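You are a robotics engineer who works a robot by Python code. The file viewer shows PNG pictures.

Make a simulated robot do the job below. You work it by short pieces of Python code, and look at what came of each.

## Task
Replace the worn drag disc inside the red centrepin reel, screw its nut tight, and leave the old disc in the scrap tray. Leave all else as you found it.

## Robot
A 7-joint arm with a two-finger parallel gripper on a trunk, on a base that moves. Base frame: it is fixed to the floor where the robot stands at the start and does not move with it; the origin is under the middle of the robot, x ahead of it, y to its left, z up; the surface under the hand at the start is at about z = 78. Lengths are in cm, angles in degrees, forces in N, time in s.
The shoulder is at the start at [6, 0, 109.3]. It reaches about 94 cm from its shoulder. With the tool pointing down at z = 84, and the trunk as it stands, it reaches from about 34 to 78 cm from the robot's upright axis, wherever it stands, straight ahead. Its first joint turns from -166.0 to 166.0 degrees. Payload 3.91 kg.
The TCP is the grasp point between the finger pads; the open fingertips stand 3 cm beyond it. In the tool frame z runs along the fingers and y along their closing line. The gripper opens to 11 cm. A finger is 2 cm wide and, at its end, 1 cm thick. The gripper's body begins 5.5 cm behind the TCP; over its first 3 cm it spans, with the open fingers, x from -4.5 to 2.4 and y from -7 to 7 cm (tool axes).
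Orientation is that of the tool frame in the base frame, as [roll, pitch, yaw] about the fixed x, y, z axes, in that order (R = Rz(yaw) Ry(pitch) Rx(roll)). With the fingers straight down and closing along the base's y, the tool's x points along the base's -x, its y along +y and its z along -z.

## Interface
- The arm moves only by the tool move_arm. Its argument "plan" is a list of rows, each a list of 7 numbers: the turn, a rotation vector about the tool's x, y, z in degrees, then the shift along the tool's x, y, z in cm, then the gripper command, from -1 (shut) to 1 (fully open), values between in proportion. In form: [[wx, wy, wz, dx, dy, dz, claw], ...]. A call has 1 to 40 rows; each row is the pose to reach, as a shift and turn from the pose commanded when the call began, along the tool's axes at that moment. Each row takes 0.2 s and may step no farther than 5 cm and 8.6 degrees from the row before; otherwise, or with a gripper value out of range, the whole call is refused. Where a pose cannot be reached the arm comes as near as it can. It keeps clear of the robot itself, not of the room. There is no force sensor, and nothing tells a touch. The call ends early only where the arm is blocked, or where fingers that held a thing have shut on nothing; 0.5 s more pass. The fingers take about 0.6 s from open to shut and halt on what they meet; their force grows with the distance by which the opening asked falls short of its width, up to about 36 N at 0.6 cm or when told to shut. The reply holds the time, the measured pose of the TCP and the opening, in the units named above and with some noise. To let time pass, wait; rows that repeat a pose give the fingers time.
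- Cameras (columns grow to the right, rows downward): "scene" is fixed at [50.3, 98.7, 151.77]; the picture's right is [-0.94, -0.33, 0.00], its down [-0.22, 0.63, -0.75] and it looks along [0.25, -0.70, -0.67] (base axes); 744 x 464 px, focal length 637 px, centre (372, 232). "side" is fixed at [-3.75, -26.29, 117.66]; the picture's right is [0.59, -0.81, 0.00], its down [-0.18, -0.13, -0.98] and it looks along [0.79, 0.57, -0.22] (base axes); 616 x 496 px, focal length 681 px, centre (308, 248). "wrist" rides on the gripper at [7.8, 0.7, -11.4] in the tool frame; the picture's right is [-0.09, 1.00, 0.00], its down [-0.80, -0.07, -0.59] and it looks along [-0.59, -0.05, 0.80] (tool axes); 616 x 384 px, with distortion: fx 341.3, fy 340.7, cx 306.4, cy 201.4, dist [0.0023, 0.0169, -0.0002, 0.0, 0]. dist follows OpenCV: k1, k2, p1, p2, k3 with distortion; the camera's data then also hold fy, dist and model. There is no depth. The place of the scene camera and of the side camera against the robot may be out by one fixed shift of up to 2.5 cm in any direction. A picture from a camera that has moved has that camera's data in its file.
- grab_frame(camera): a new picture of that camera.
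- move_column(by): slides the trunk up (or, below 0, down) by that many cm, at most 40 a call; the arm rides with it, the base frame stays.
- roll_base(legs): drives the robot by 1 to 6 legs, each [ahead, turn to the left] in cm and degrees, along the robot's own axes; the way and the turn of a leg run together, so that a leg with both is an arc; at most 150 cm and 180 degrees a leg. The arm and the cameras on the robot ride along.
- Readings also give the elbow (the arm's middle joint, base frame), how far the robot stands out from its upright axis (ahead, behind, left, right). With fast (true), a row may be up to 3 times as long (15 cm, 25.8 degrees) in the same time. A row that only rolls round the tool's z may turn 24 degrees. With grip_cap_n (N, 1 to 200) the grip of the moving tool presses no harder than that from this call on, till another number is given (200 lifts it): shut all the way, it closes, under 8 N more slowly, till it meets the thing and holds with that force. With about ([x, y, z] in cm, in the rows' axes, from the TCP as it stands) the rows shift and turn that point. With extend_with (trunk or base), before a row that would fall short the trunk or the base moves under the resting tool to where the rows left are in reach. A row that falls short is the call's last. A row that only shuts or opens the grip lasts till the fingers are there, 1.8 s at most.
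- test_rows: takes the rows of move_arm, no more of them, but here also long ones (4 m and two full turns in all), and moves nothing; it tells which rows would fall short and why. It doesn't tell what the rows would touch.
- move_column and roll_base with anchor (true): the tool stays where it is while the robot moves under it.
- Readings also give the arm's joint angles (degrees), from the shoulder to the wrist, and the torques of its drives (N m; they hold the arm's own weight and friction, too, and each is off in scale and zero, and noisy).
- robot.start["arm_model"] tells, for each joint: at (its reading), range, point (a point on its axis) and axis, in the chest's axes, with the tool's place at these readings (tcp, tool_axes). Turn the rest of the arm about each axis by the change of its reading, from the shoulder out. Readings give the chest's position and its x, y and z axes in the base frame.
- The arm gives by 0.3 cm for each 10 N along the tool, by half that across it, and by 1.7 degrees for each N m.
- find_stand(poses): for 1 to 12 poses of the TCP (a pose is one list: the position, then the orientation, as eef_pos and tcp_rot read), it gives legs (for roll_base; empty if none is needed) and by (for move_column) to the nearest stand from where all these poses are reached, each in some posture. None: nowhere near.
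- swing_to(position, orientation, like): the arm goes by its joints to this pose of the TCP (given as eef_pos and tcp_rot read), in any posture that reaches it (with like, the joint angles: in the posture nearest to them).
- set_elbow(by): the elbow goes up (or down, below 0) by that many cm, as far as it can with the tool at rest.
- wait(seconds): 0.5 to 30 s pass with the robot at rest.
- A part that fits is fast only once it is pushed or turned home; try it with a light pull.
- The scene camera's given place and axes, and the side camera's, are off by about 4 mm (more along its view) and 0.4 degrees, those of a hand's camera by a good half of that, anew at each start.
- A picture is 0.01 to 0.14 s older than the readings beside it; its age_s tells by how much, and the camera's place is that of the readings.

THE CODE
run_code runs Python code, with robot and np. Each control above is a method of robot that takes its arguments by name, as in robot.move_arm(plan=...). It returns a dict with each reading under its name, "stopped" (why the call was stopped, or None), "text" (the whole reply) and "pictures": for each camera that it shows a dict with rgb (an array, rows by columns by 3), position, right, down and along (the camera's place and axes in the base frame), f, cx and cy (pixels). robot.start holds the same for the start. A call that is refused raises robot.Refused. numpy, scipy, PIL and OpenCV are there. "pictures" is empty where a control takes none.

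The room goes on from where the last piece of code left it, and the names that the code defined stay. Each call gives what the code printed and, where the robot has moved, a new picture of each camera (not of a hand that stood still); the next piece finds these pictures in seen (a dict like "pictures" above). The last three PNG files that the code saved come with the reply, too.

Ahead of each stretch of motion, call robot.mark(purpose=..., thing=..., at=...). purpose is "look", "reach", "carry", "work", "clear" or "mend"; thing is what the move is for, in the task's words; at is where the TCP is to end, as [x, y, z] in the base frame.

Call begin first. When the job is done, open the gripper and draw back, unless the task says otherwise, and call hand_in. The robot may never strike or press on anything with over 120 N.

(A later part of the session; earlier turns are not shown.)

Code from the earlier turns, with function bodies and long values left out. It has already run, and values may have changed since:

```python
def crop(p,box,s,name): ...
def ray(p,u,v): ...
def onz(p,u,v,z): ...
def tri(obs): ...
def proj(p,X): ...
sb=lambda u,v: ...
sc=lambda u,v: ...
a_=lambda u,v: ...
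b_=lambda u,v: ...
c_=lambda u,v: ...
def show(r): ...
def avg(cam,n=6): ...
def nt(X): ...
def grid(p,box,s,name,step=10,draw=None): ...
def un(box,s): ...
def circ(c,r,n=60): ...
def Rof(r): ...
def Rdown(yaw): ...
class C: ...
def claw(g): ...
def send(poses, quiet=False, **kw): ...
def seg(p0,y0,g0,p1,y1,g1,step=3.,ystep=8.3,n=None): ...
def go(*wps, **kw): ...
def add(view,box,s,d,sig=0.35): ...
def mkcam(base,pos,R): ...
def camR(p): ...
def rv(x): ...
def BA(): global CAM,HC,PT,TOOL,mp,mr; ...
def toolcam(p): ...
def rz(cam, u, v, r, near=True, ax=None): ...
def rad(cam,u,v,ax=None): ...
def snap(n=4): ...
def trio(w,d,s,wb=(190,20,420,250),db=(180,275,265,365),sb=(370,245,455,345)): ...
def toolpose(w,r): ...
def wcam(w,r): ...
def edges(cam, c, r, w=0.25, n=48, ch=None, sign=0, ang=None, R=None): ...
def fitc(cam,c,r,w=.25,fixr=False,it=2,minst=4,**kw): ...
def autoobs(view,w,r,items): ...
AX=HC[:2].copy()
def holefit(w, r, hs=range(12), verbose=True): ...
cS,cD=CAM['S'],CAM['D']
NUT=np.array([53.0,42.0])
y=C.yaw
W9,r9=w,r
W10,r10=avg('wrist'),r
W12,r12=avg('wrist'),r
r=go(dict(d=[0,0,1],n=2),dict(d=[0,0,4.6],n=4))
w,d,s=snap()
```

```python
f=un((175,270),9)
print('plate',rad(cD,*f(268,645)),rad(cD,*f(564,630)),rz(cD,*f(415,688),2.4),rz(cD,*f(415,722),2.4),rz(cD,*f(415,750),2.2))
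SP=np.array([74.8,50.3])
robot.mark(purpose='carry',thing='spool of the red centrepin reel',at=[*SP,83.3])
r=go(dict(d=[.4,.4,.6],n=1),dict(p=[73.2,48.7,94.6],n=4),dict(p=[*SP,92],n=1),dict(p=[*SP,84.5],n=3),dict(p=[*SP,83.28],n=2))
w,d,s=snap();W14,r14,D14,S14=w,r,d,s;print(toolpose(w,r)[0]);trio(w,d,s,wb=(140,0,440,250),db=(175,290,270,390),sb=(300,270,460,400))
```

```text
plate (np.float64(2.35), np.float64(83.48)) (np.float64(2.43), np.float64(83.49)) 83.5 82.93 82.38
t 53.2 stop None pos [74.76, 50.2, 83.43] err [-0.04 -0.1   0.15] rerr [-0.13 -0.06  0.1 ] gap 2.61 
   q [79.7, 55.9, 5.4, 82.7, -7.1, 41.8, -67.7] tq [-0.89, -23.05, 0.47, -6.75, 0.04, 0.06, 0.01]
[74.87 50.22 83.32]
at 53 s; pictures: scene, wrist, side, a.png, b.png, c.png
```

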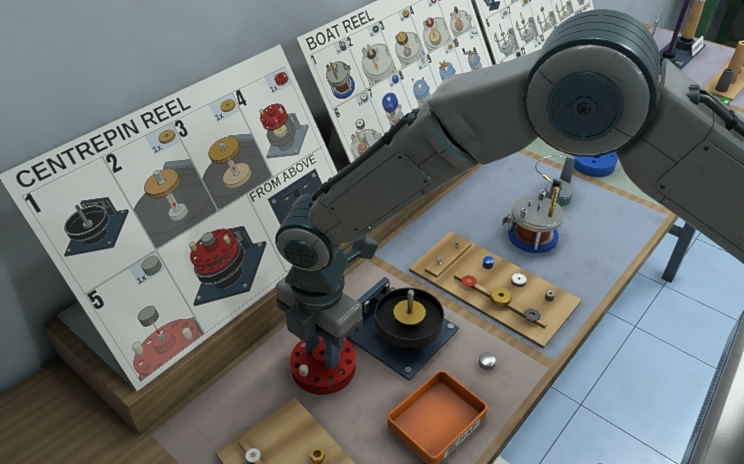

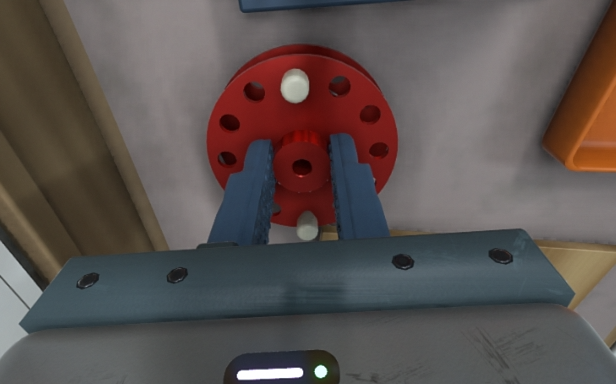

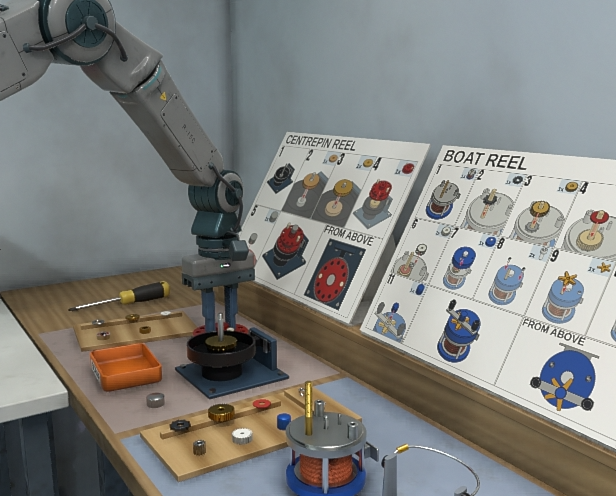

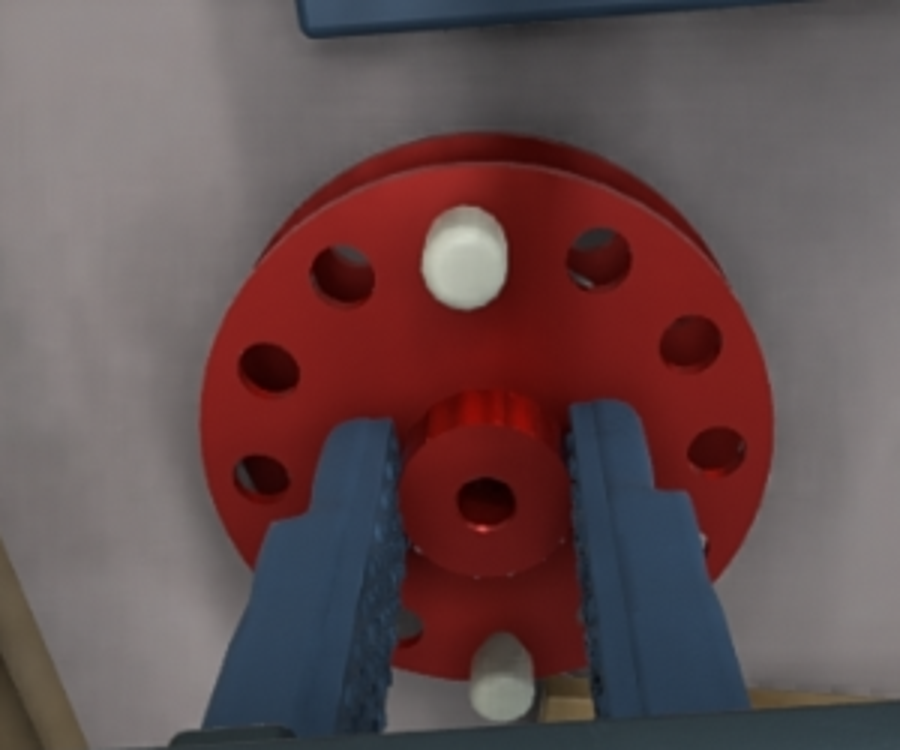

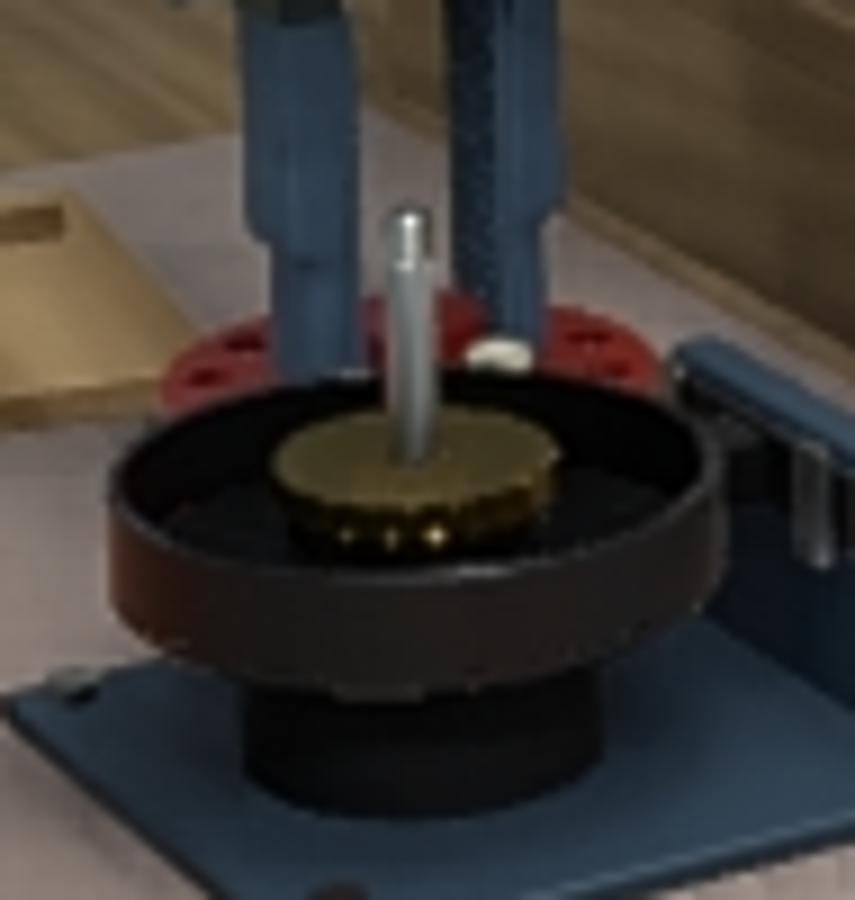

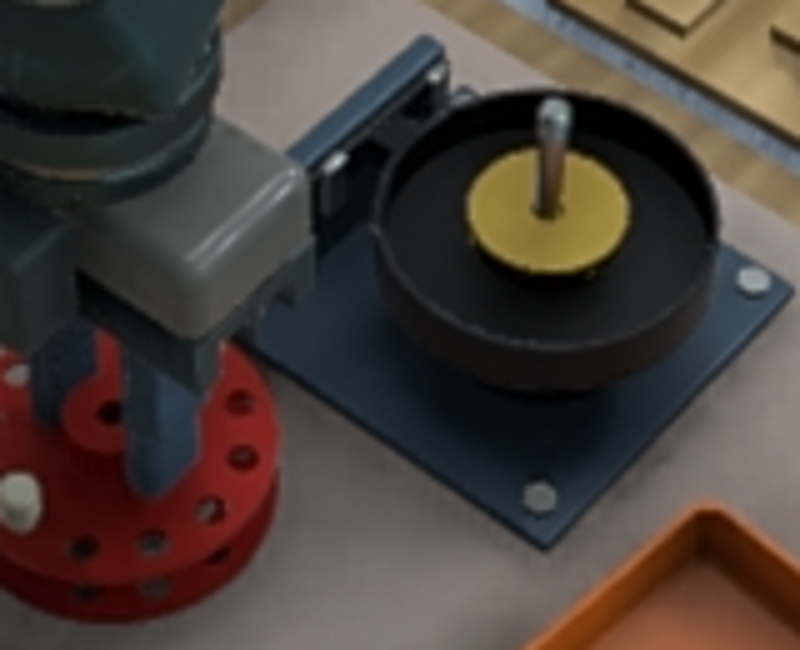

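```python
r=go(dict(d=[0,0,-.25],n=1));W15,r15=avg('wrist'),r
SPDOWN=(C.p.copy(),C.yaw)
robot.mark(purpose='clear',thing='spool of the red centrepin reel',at=[*SP,83.1])
r=go(dict(gap=4.0,n=1));W16,r16=avg('wrist'),r
robot.mark(purpose='reach',thing='brass plate over the drag disc',at=[*AX,86.0])
r=go(dict(d=[0,0,2.2],n=1),dict(p=[74,49.5,90.3],gap=5.2,n=2),dict(p=[71.5,47,92.2],gap=5.8,n=1),dict(p=[66,41.7,92],n=2),dict(p=[*AX,90.6],n=1),dict(p=[*AX,86.6],n=3))
w,d,s=snap();W17,r17,D17,S17=w,r,d,s;print(toolpose(w,r)[0]);trio(w,d,s,wb=(180,20,430,250),db=(175,290,270,390));grid(W16,(140,0,440,250),3,'c.png')
```

```text
t 53.7 stop None pos [74.8, 50.34, 83.18] err [0.   0.04 0.15] rerr [-0.16 -0.15  0.1 ] gap 2.61 
   q [79.6, 56.0, 5.4, 82.6, -7.1, 41.6, -67.7] tq [-0.23, -21.32, -0.01, -5.94, -0.17, -0.24, 0.0]
t 54.3 stop None pos [74.83, 50.3, 83.15] err [0.03 0.   0.12] rerr [-0.13 -0.06  0.1 ] gap 4.01 
   q [79.6, 56.1, 5.4, 82.6, -7.0, 41.7, -67.7] tq [-1.15, -20.85, 1.11, -5.3, -0.01, 0.25, 0.01]
t 56.8 stop None pos [65.12, 40.98, 86.74] err [0.01 0.13 0.14] rerr [-0.07 -0.19  0.1 ] gap 5.8 
   q [91.1, 43.4, 5.3, 103.4, -6.9, 33.4, -78.0] tq [-1.16, -19.29, 0.11, -4.25, -0.07, -0.05, 0.0]
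[65.17 40.89 86.69]
at 57 s; pictures: scene, wrist, side, a.png, b.png, c.png
```

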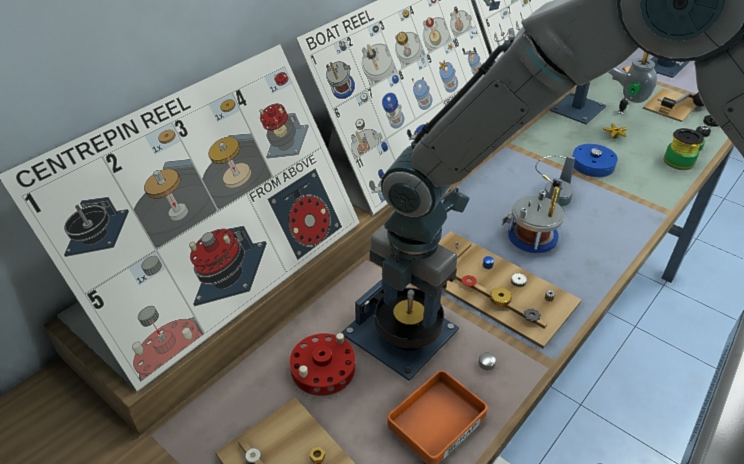

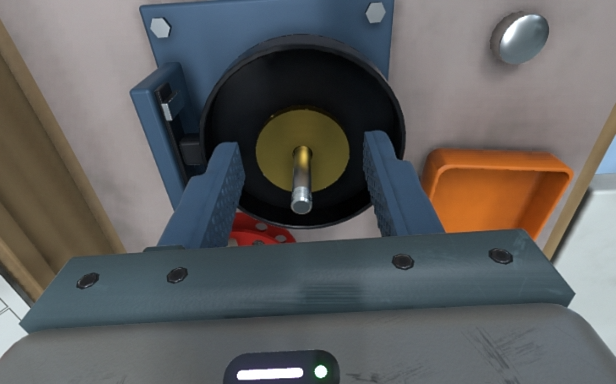

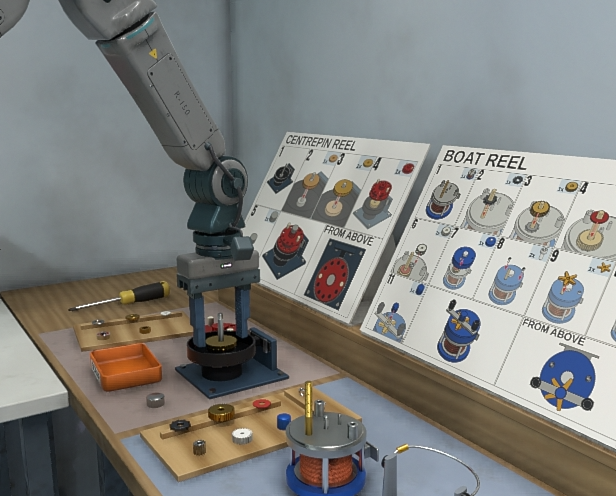

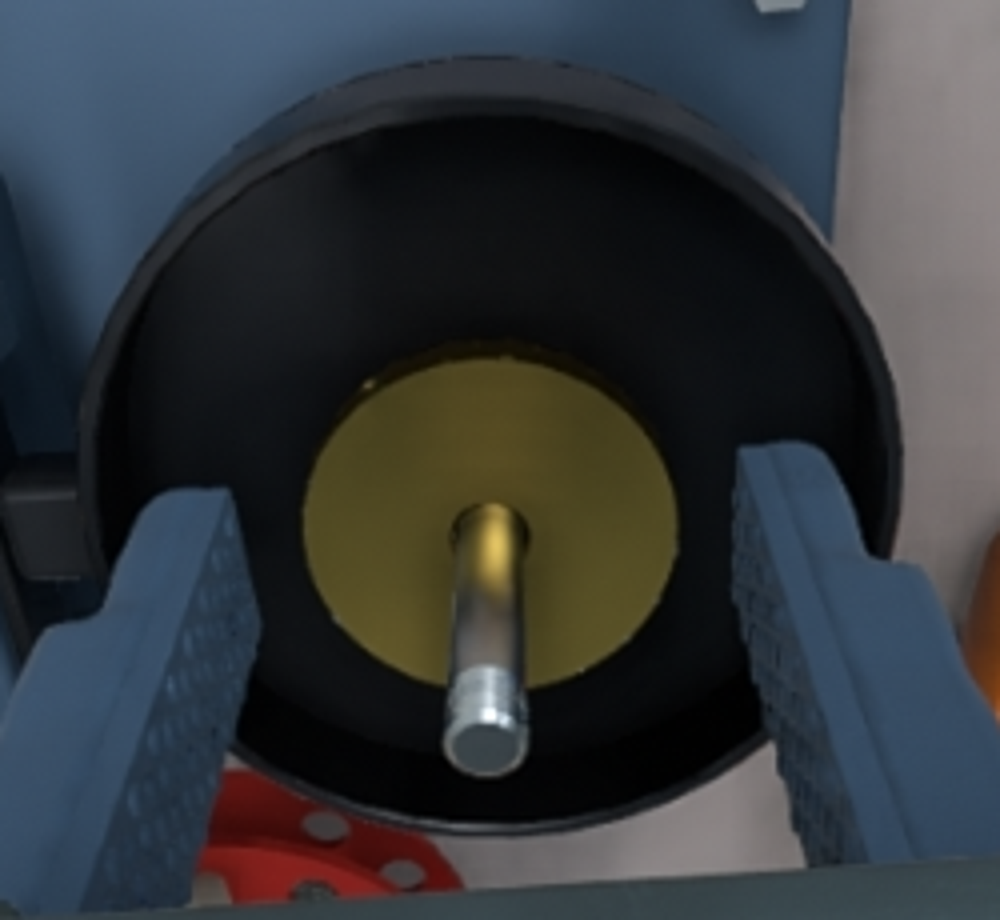

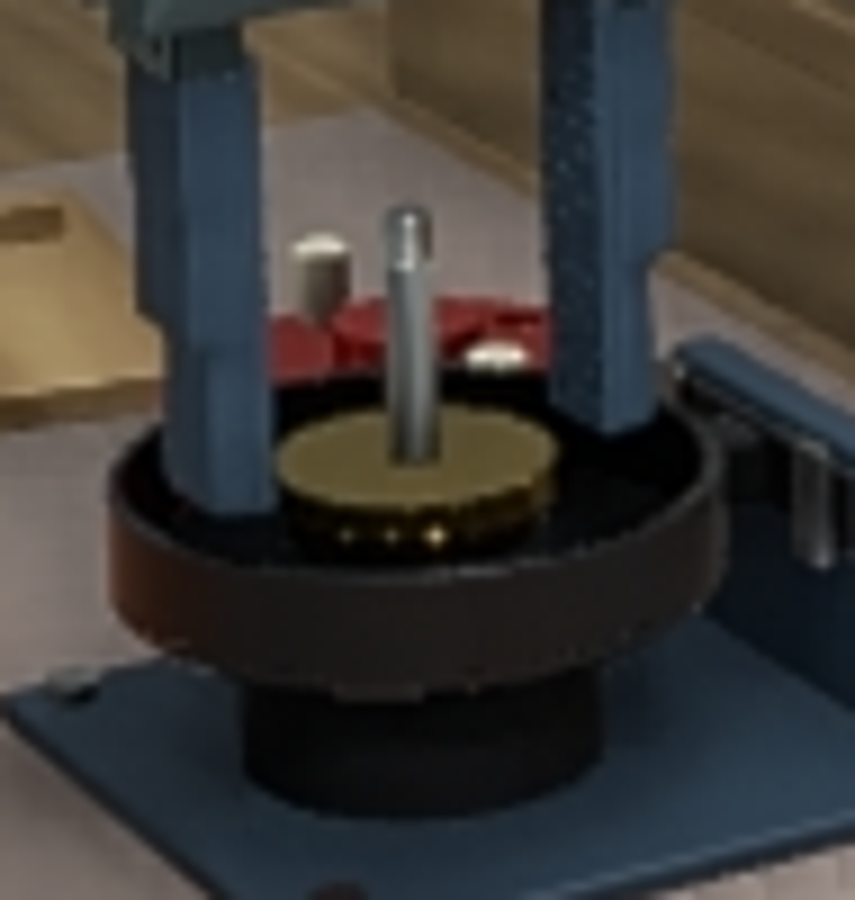

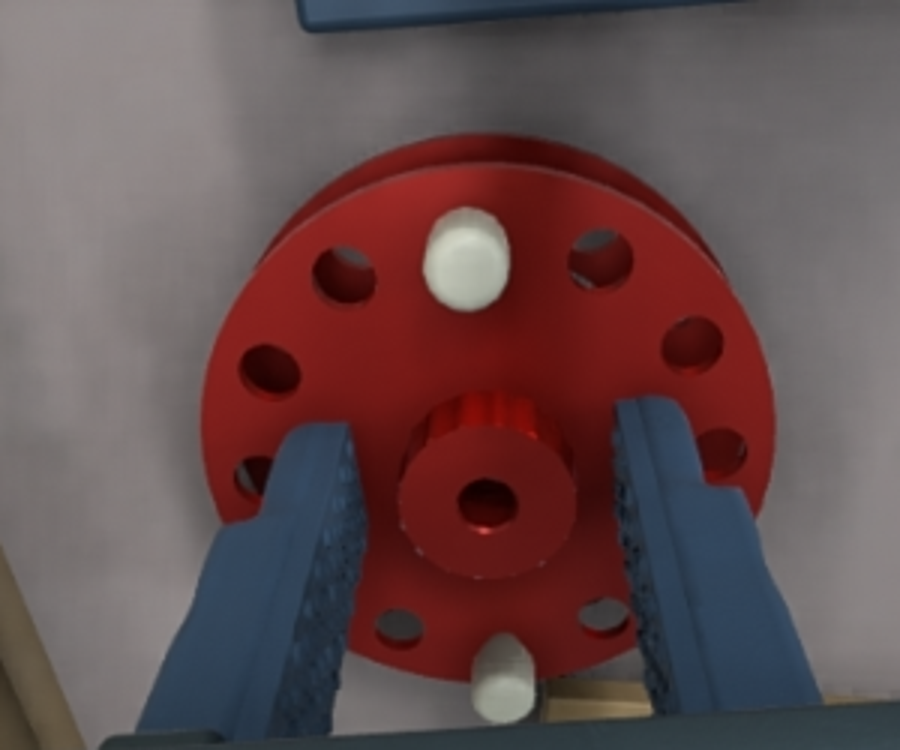

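```python
c=wcam(W17,r17);p17=toolpose(W17,r17)[0]
cc,rr,ni,q=fitc(c,[*AX,83.5],2.4,ch=[1,1,-1],sign=-1);print('plate',cc,rr,ni,cc-p17)
f=un((180,20),4)
tip=tri([(c,*f(486,742)),(cD,*un((175,290),9)(408,210)),(cS,*un((300,270),5)(555,108))]);print('tip',tip)
for z in(87.6,87.7,87.8): print(z,onz(c,*f(486,742),z)-p17)
dxy=(cc-p17)[:2]
robot.mark(purpose='reach',thing='brass plate over the drag disc',at=[*AX,85.85])
r=go(dict(d=[*np.clip(dxy,-.1,.1),-.85],gap=5.4,n=2),dict(gap=0,n=1));W18,r18=avg('wrist'),r;print(toolpose(W18,r)[0])
PLCMD=C.p.copy()
if 4.4<r['finger_gap']<4.9:
    robot.mark(purpose='carry',thing='brass plate over the drag disc',at=[*AX,91.2])
    r=go(dict(d=[0,0,1],n=2),dict(d=[0,0,4.4],n=4))
w,d,s=snap();W19,r19,D19,S19=w,r,d,s;print(toolpose(w,r)[0]);trio(w,d,s,wb=(180,20,430,250),db=(175,290,270,390));grid(W18,(180,20,430,250),4,'c.png')
```

```text
plate [65.16 40.93 83.5 ] 2.272789511764554 44 [-0.01  0.04 -3.19]
tip (array([65.11, 40.85, 87.7 ]), [0.03, 0.03, 0.02])
87.6 [-0.01  0.05  0.91]
87.7 [-0.05 -0.01  1.01]
87.8 [-0.08 -0.08  1.11]
t 58.5 stop None pos [65.14, 40.84, 85.96] err [ 0.04 -0.04  0.21] rerr [-0.07 -0.19  0.1 ] gap 4.34 
   q [91.1, 44.3, 5.2, 103.4, -7.0, 32.6, -78.0] tq [-0.96, -19.41, 0.61, -5.37, 0.0, -0.05, -0.1]
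[65.14 40.85 85.84]
[65.14 40.85 85.84]
at 59 s; pictures: scene, wrist, side, a.png, b.png, c.png
```

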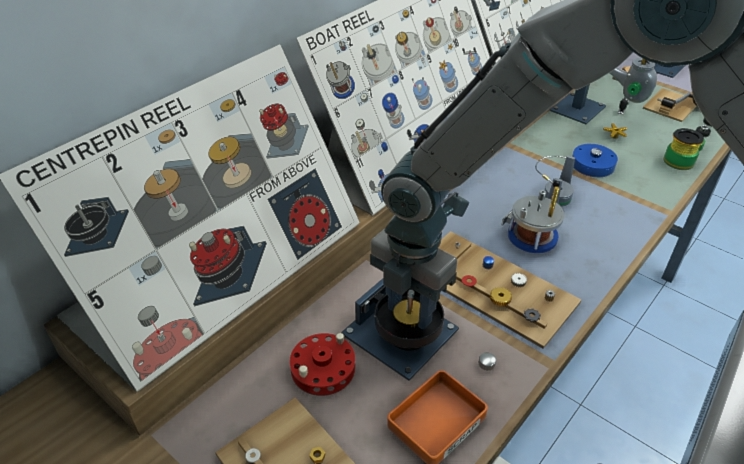

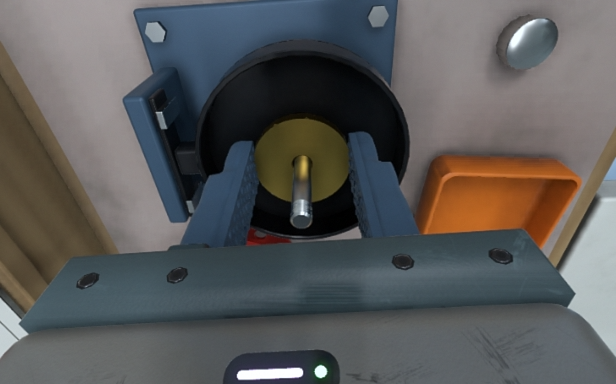

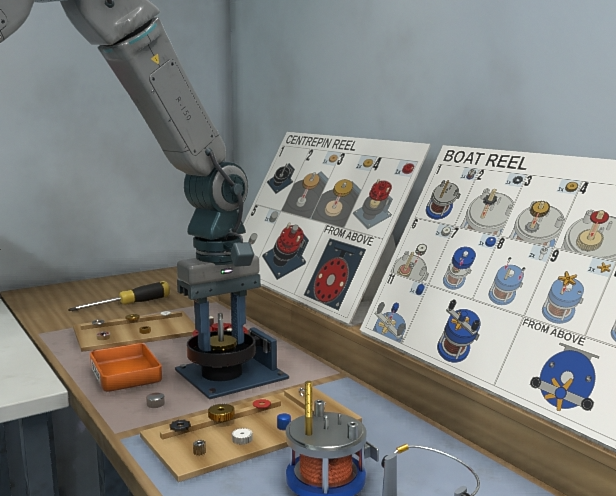

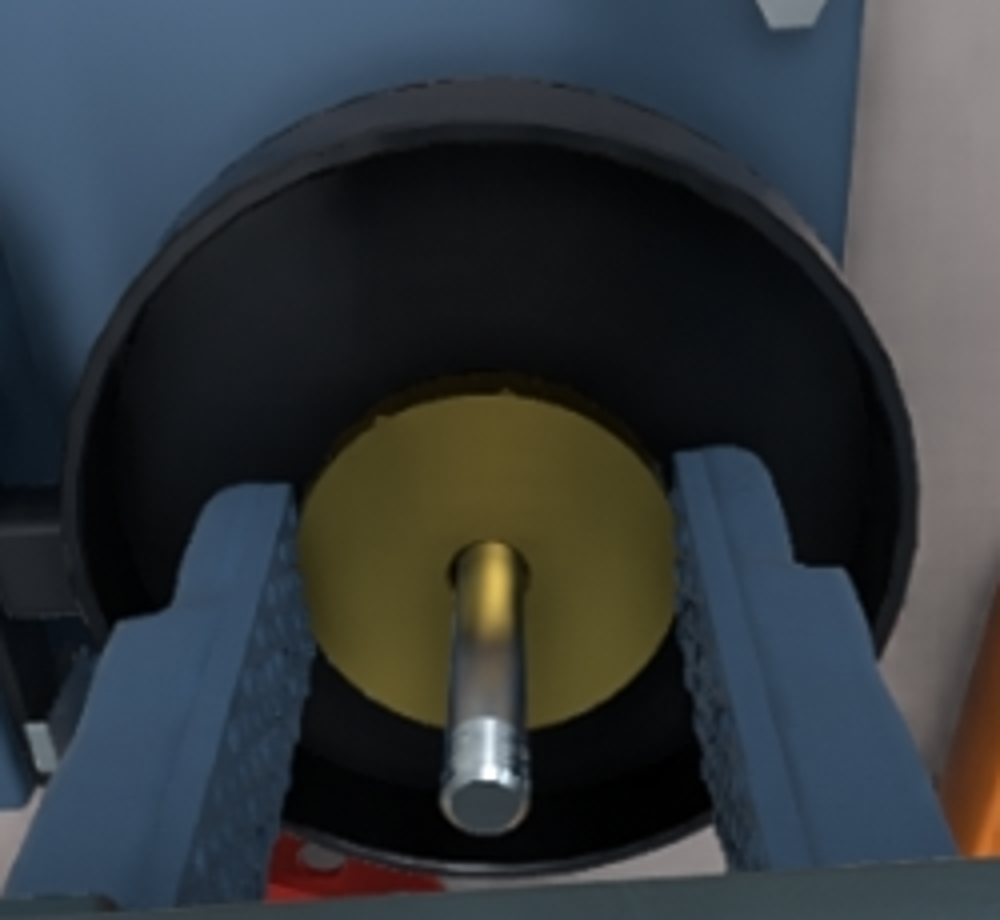

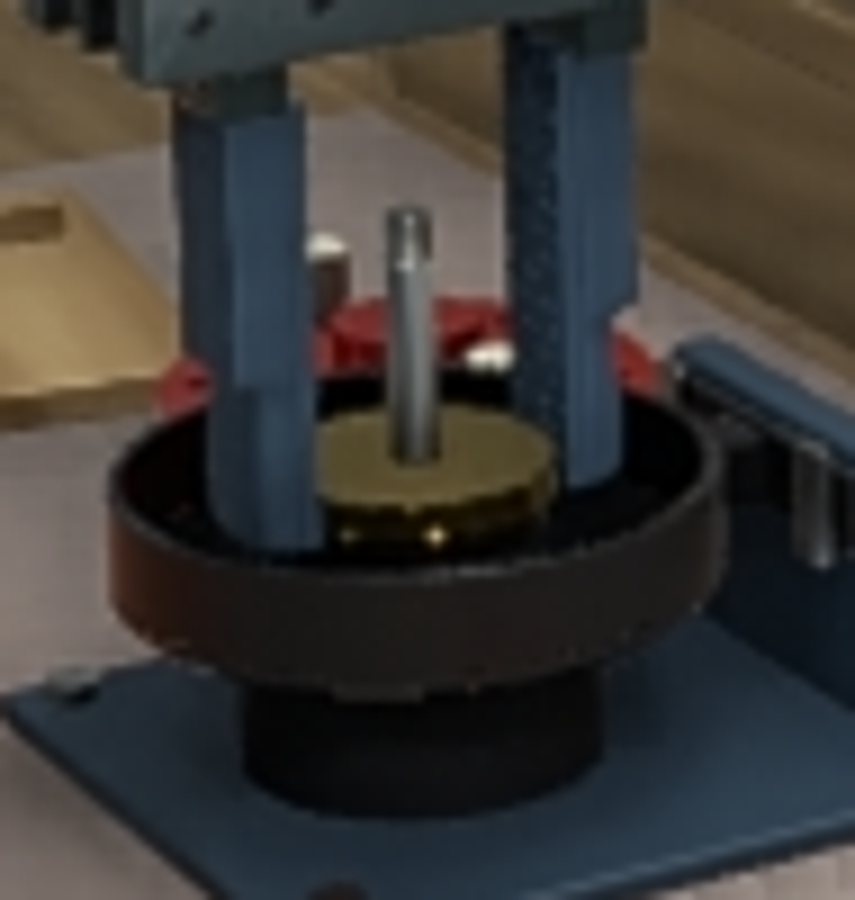

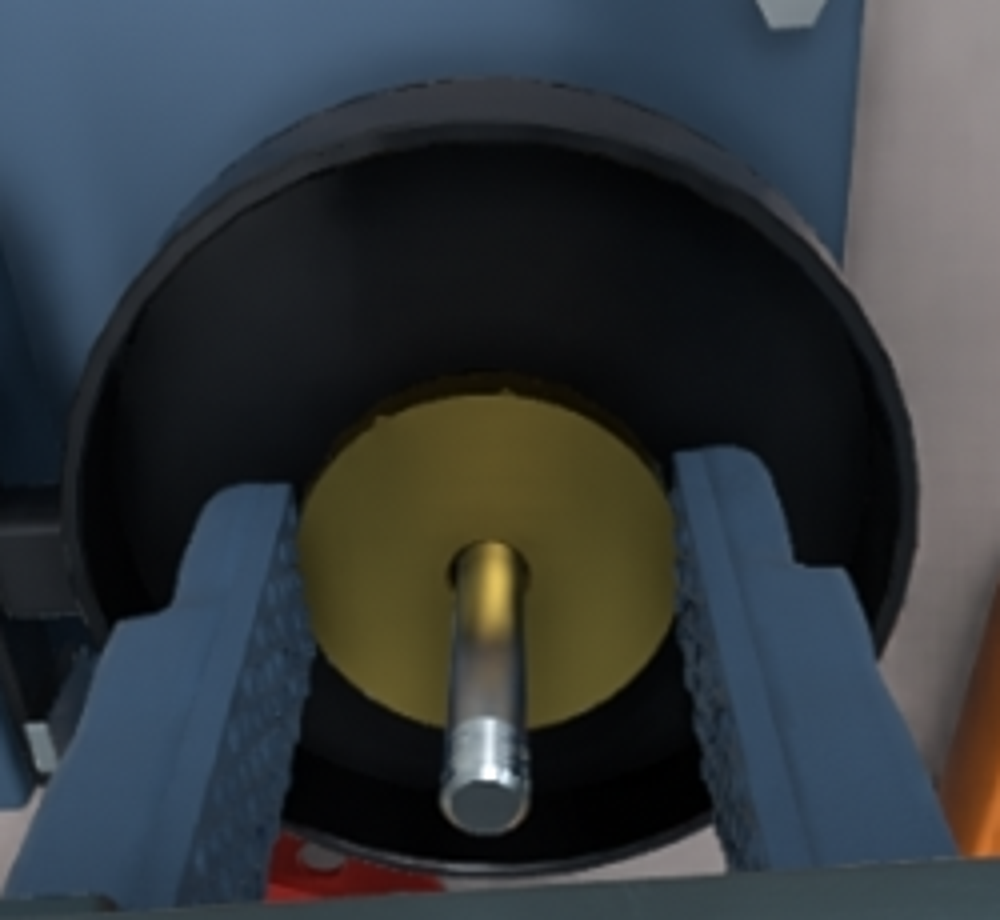

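```python
robot.mark(purpose='carry',thing='brass plate over the drag disc',at=[*AX,91.3])
r=go(dict(d=[0,0,1],n=2),dict(d=[0,0,4.6],n=4))
w,d,s=snap();W19,r19,D19,S19=w,r,d,s;print(toolpose(w,r)[0]);trio(w,d,s,wb=(180,20,430,250),db=(175,290,270,390),sb=(365,255,455,355))
```

```text
t 60.1 stop None pos [65.15, 40.94, 91.48] err [0.05 0.06 0.13] rerr [-0.07 -0.19  0.1 ] gap 4.34 
   q [91.7, 38.1, 6.0, 103.4, -6.1, 38.8, -78.6] tq [-0.54, -18.79, 0.64, -5.89, 0.05, 0.16, -0.12]
[65.13 40.92 91.41]
at 60 s; pictures: scene, wrist, side, a.png, b.png, c.png
```

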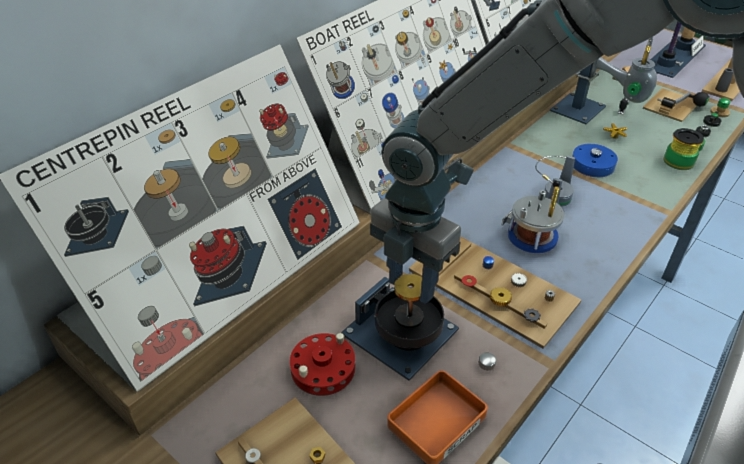

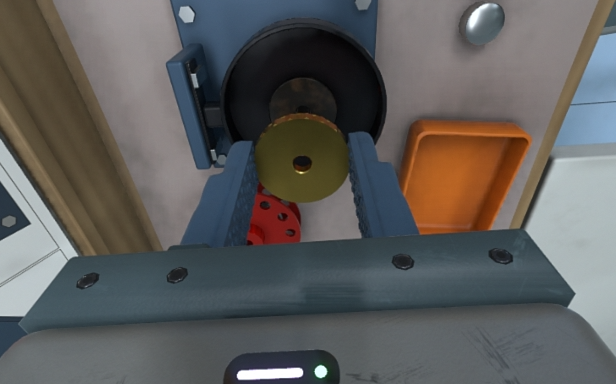

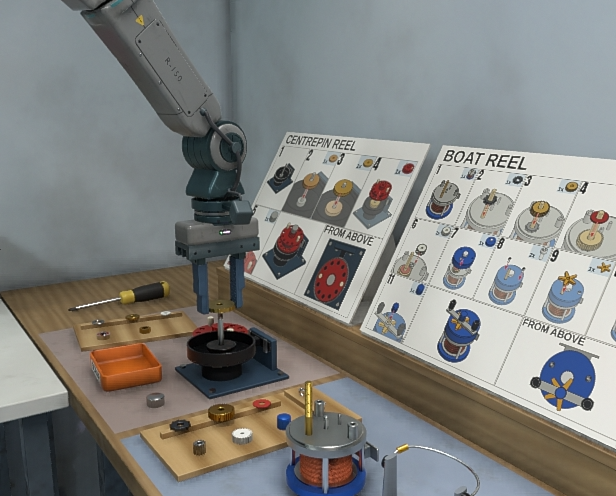

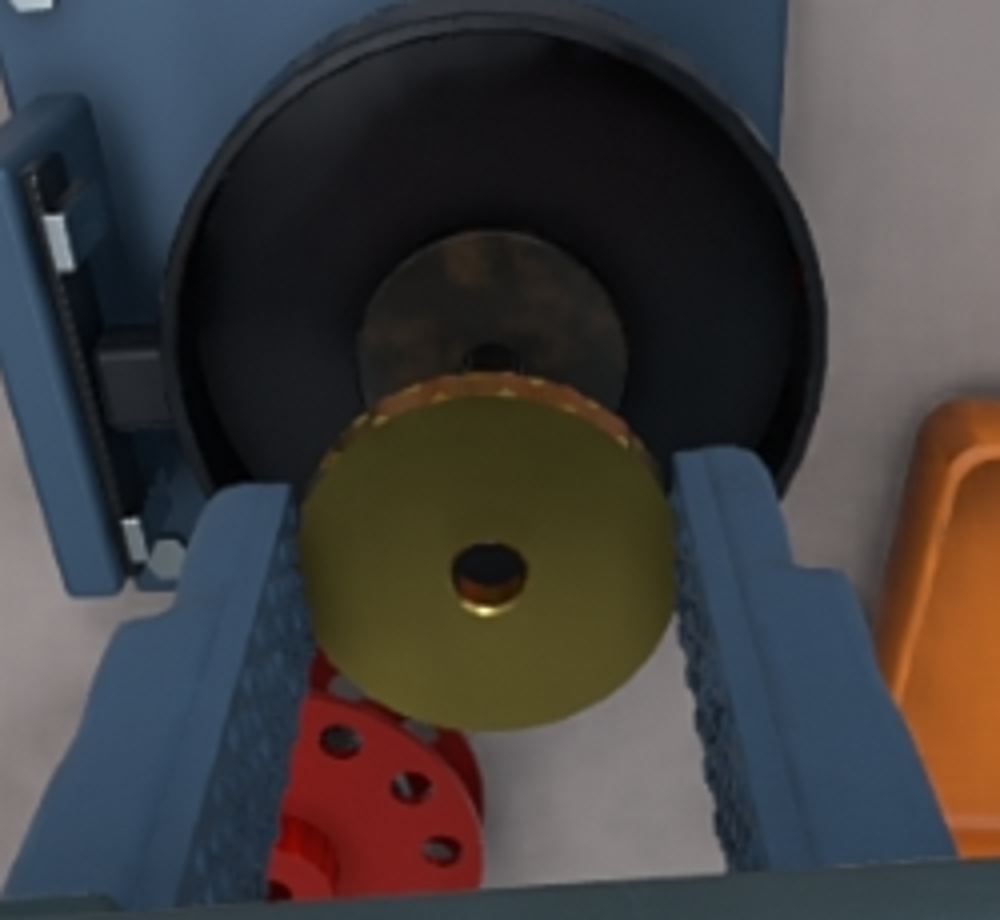

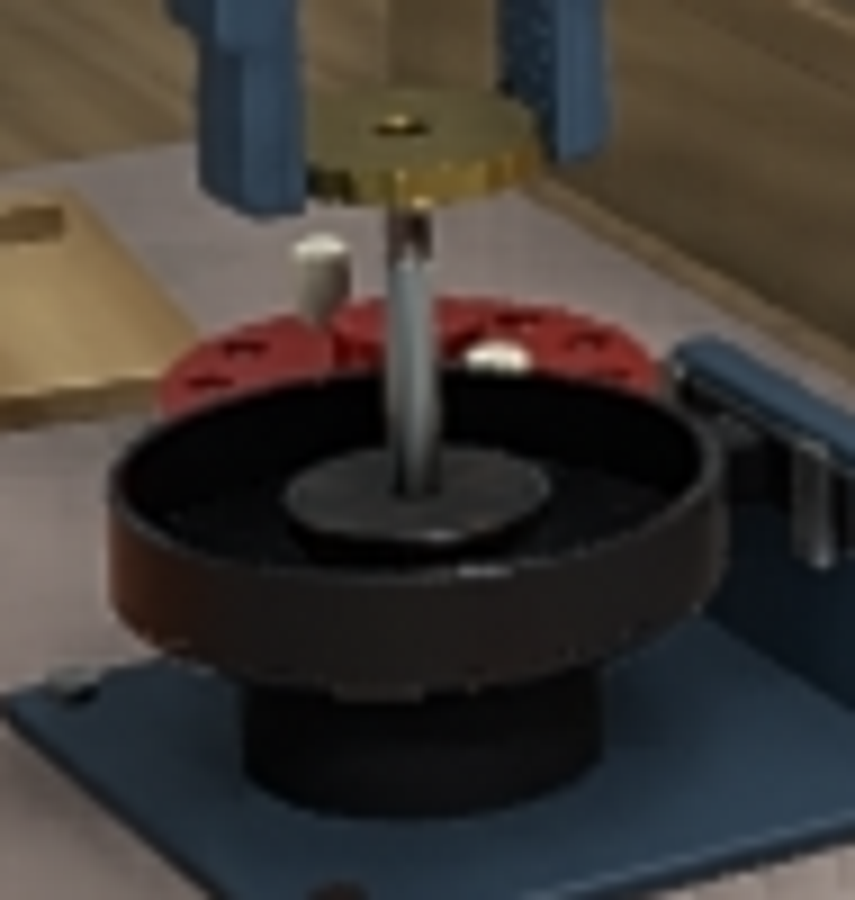

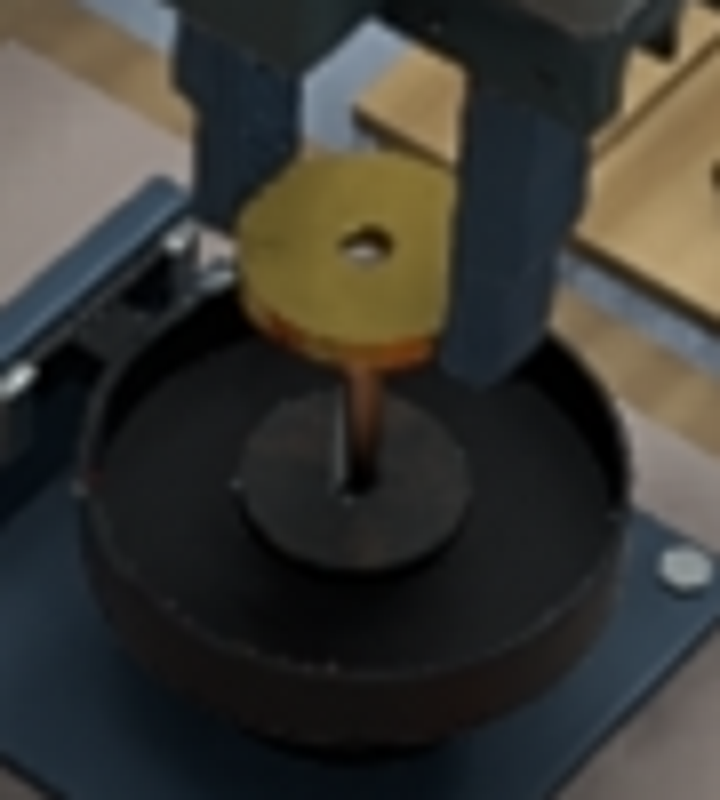

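```python
f=un((175,290),9)
print('disc',rad(cD,*f(283,500)),rad(cD,*f(551,490)),rz(cD,*f(418,540),2.15),rz(cD,*f(418,564),2.15))
robot.mark(purpose='carry',thing='brass plate over the drag disc',at=[*SP,84.2])
r=go(dict(d=[.5,.5,.5],n=1),dict(p=[73.2,48.7,91],n=4),dict(p=[*SP,88.5],n=1),dict(p=[*SP,85.2],n=2),dict(p=[*SP,84.05],n=2))
w,d,s=snap();W20,r20=w,r;print(toolpose(w,r)[0]);trio(w,d,s,wb=(180,20,430,250),db=(175,290,270,390),sb=(280,270,460,410))
```

```text
disc (np.float64(2.13), np.float64(82.86)) (np.float64(2.2), np.float64(82.81)) 82.87 82.46
t 62.5 stop None pos [74.67, 50.28, 84.3] err [-0.13 -0.02  0.25] rerr [-0.07 -0.19  0.1 ] gap 4.34 
   q [79.3, 54.8, 5.0, 83.3, -6.3, 42.1, -68.2] tq [-1.38, -20.47, 0.28, -5.85, -0.15, 0.02, 0.03]
[74.71 50.31 84.22]
at 63 s; pictures: scene, wrist, side, a.png, b.png, c.png
```

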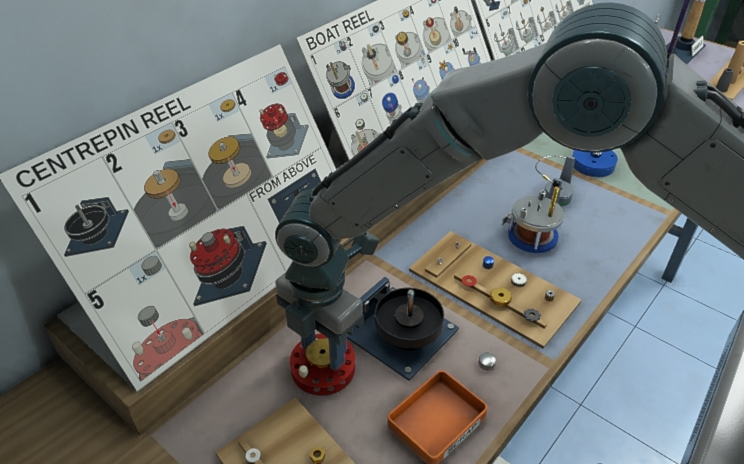

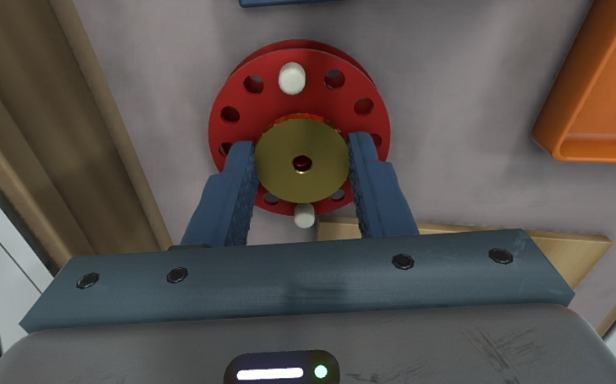

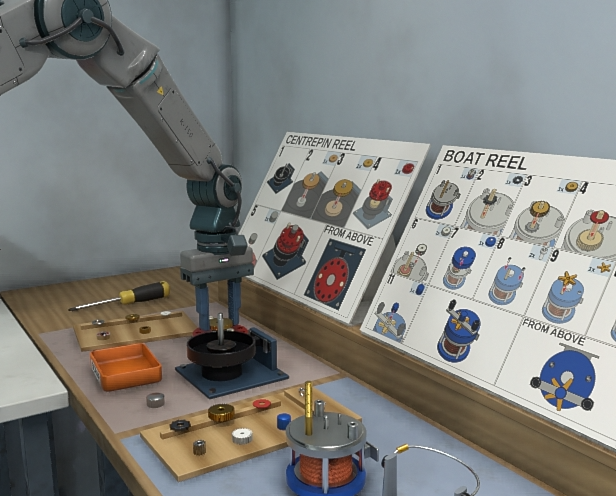

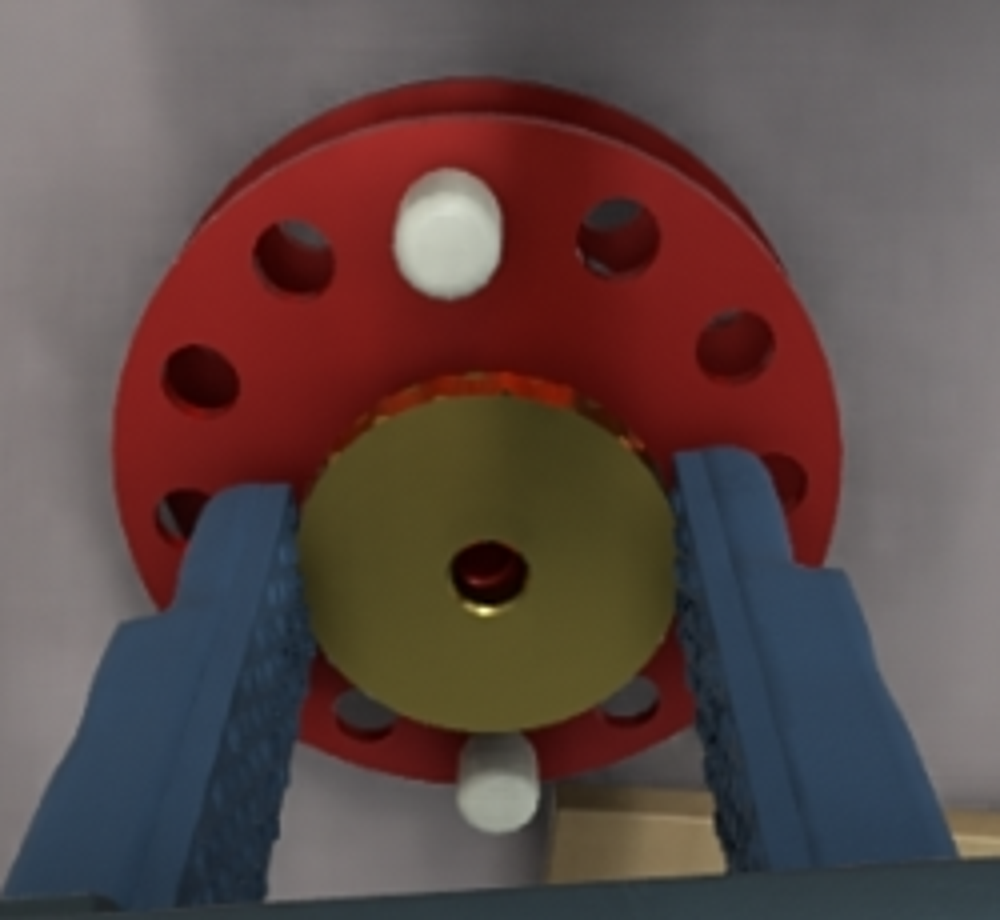

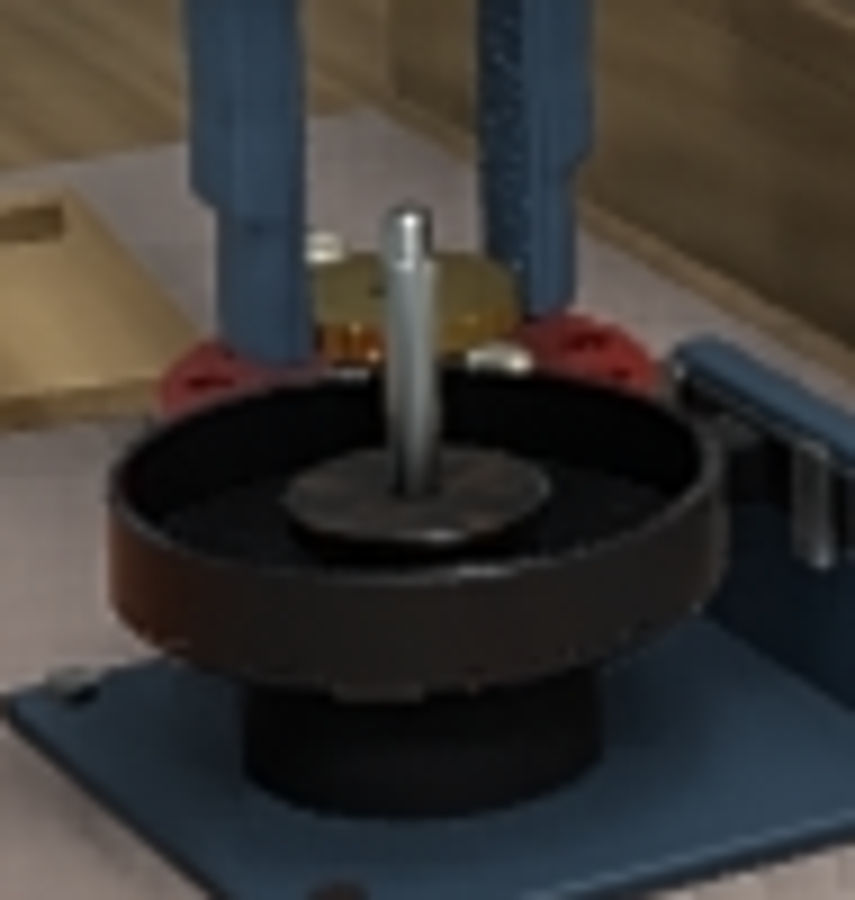

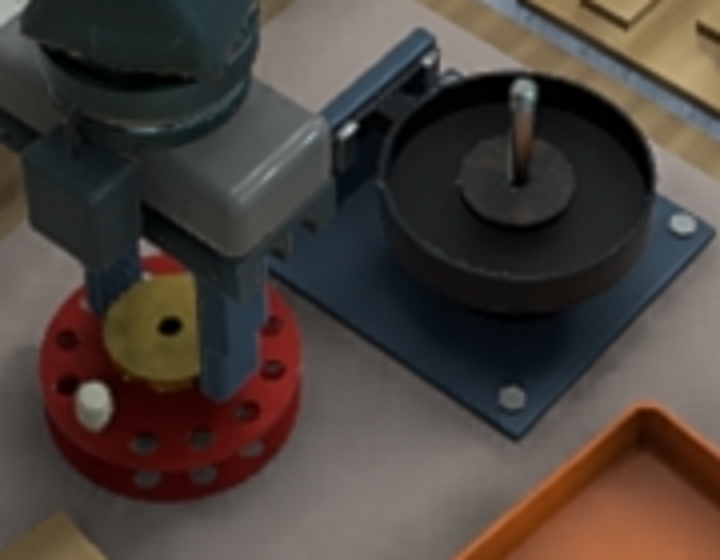

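```python
print('floor',rz(wcam(W17,r17),*un((180,20),4)(400,742),4.7,near=False),rz(cS,*un((300,270),5)(500,128),4.7,near=False))
PLDOWN=(C.p.copy(),C.yaw)
robot.mark(purpose='clear',thing='brass plate over the drag disc',at=[*SP,84.2])
r=go(dict(gap=5.6,n=1));W21,r21=avg('wrist'),r
robot.mark(purpose='reach',thing='worn drag disc',at=[*AX,85.35])
r=go(dict(d=[0,0,2],n=1),dict(p=[74,49.5,90.3],n=2),dict(p=[71.5,47,92.2],n=1),dict(p=[66,41.7,92],n=2),dict(p=[*AX,90.6],gap=5.3,n=1),dict(p=[*AX,86.2],n=3),dict(p=[*AX,85.2],n=2))
w,d,s=snap();W22,r22,D22,S22=w,r,d,s;p=toolpose(w,r)[0];print(p);trio(w,d,s,wb=(180,20,430,250),db=(175,290,270,390));grid(W21,(180,20,430,250),4,'c.png')
cc,rr,ni,q=fitc(wcam(w,r),[*AX,82.87],2.15,minst=2);print('disc',cc,rr,ni,cc-p)
```

```text
floor 81.8 81.93
t 63.1 stop None pos [74.73, 50.33, 84.08] err [-0.07  0.03  0.03] rerr [-0.07 -0.19  0.1 ] gap 5.6 
   q [79.3, 54.9, 4.9, 83.2, -6.3, 42.1, -68.1] tq [-0.97, -22.47, 0.46, -6.25, -0.05, -0.06, -0.03]
t 66.0 stop None pos [65.14, 40.65, 85.33] err [ 0.03 -0.2   0.13] rerr [-0.2  -0.25  0.2 ] gap 5.29 
   q [91.7, 44.9, 5.7, 103.3, -7.9, 31.9, -77.4] tq [-0.17, -19.56, 0.47, -4.85, -0.15, -0.03, -0.01]
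[65.11 40.68 85.31]
disc [65.12 40.85 82.87] 2.084612737942508 34 [ 0.01  0.17 -2.44]
at 66 s; pictures: scene, wrist, side, a.png, b.png, c.png
```

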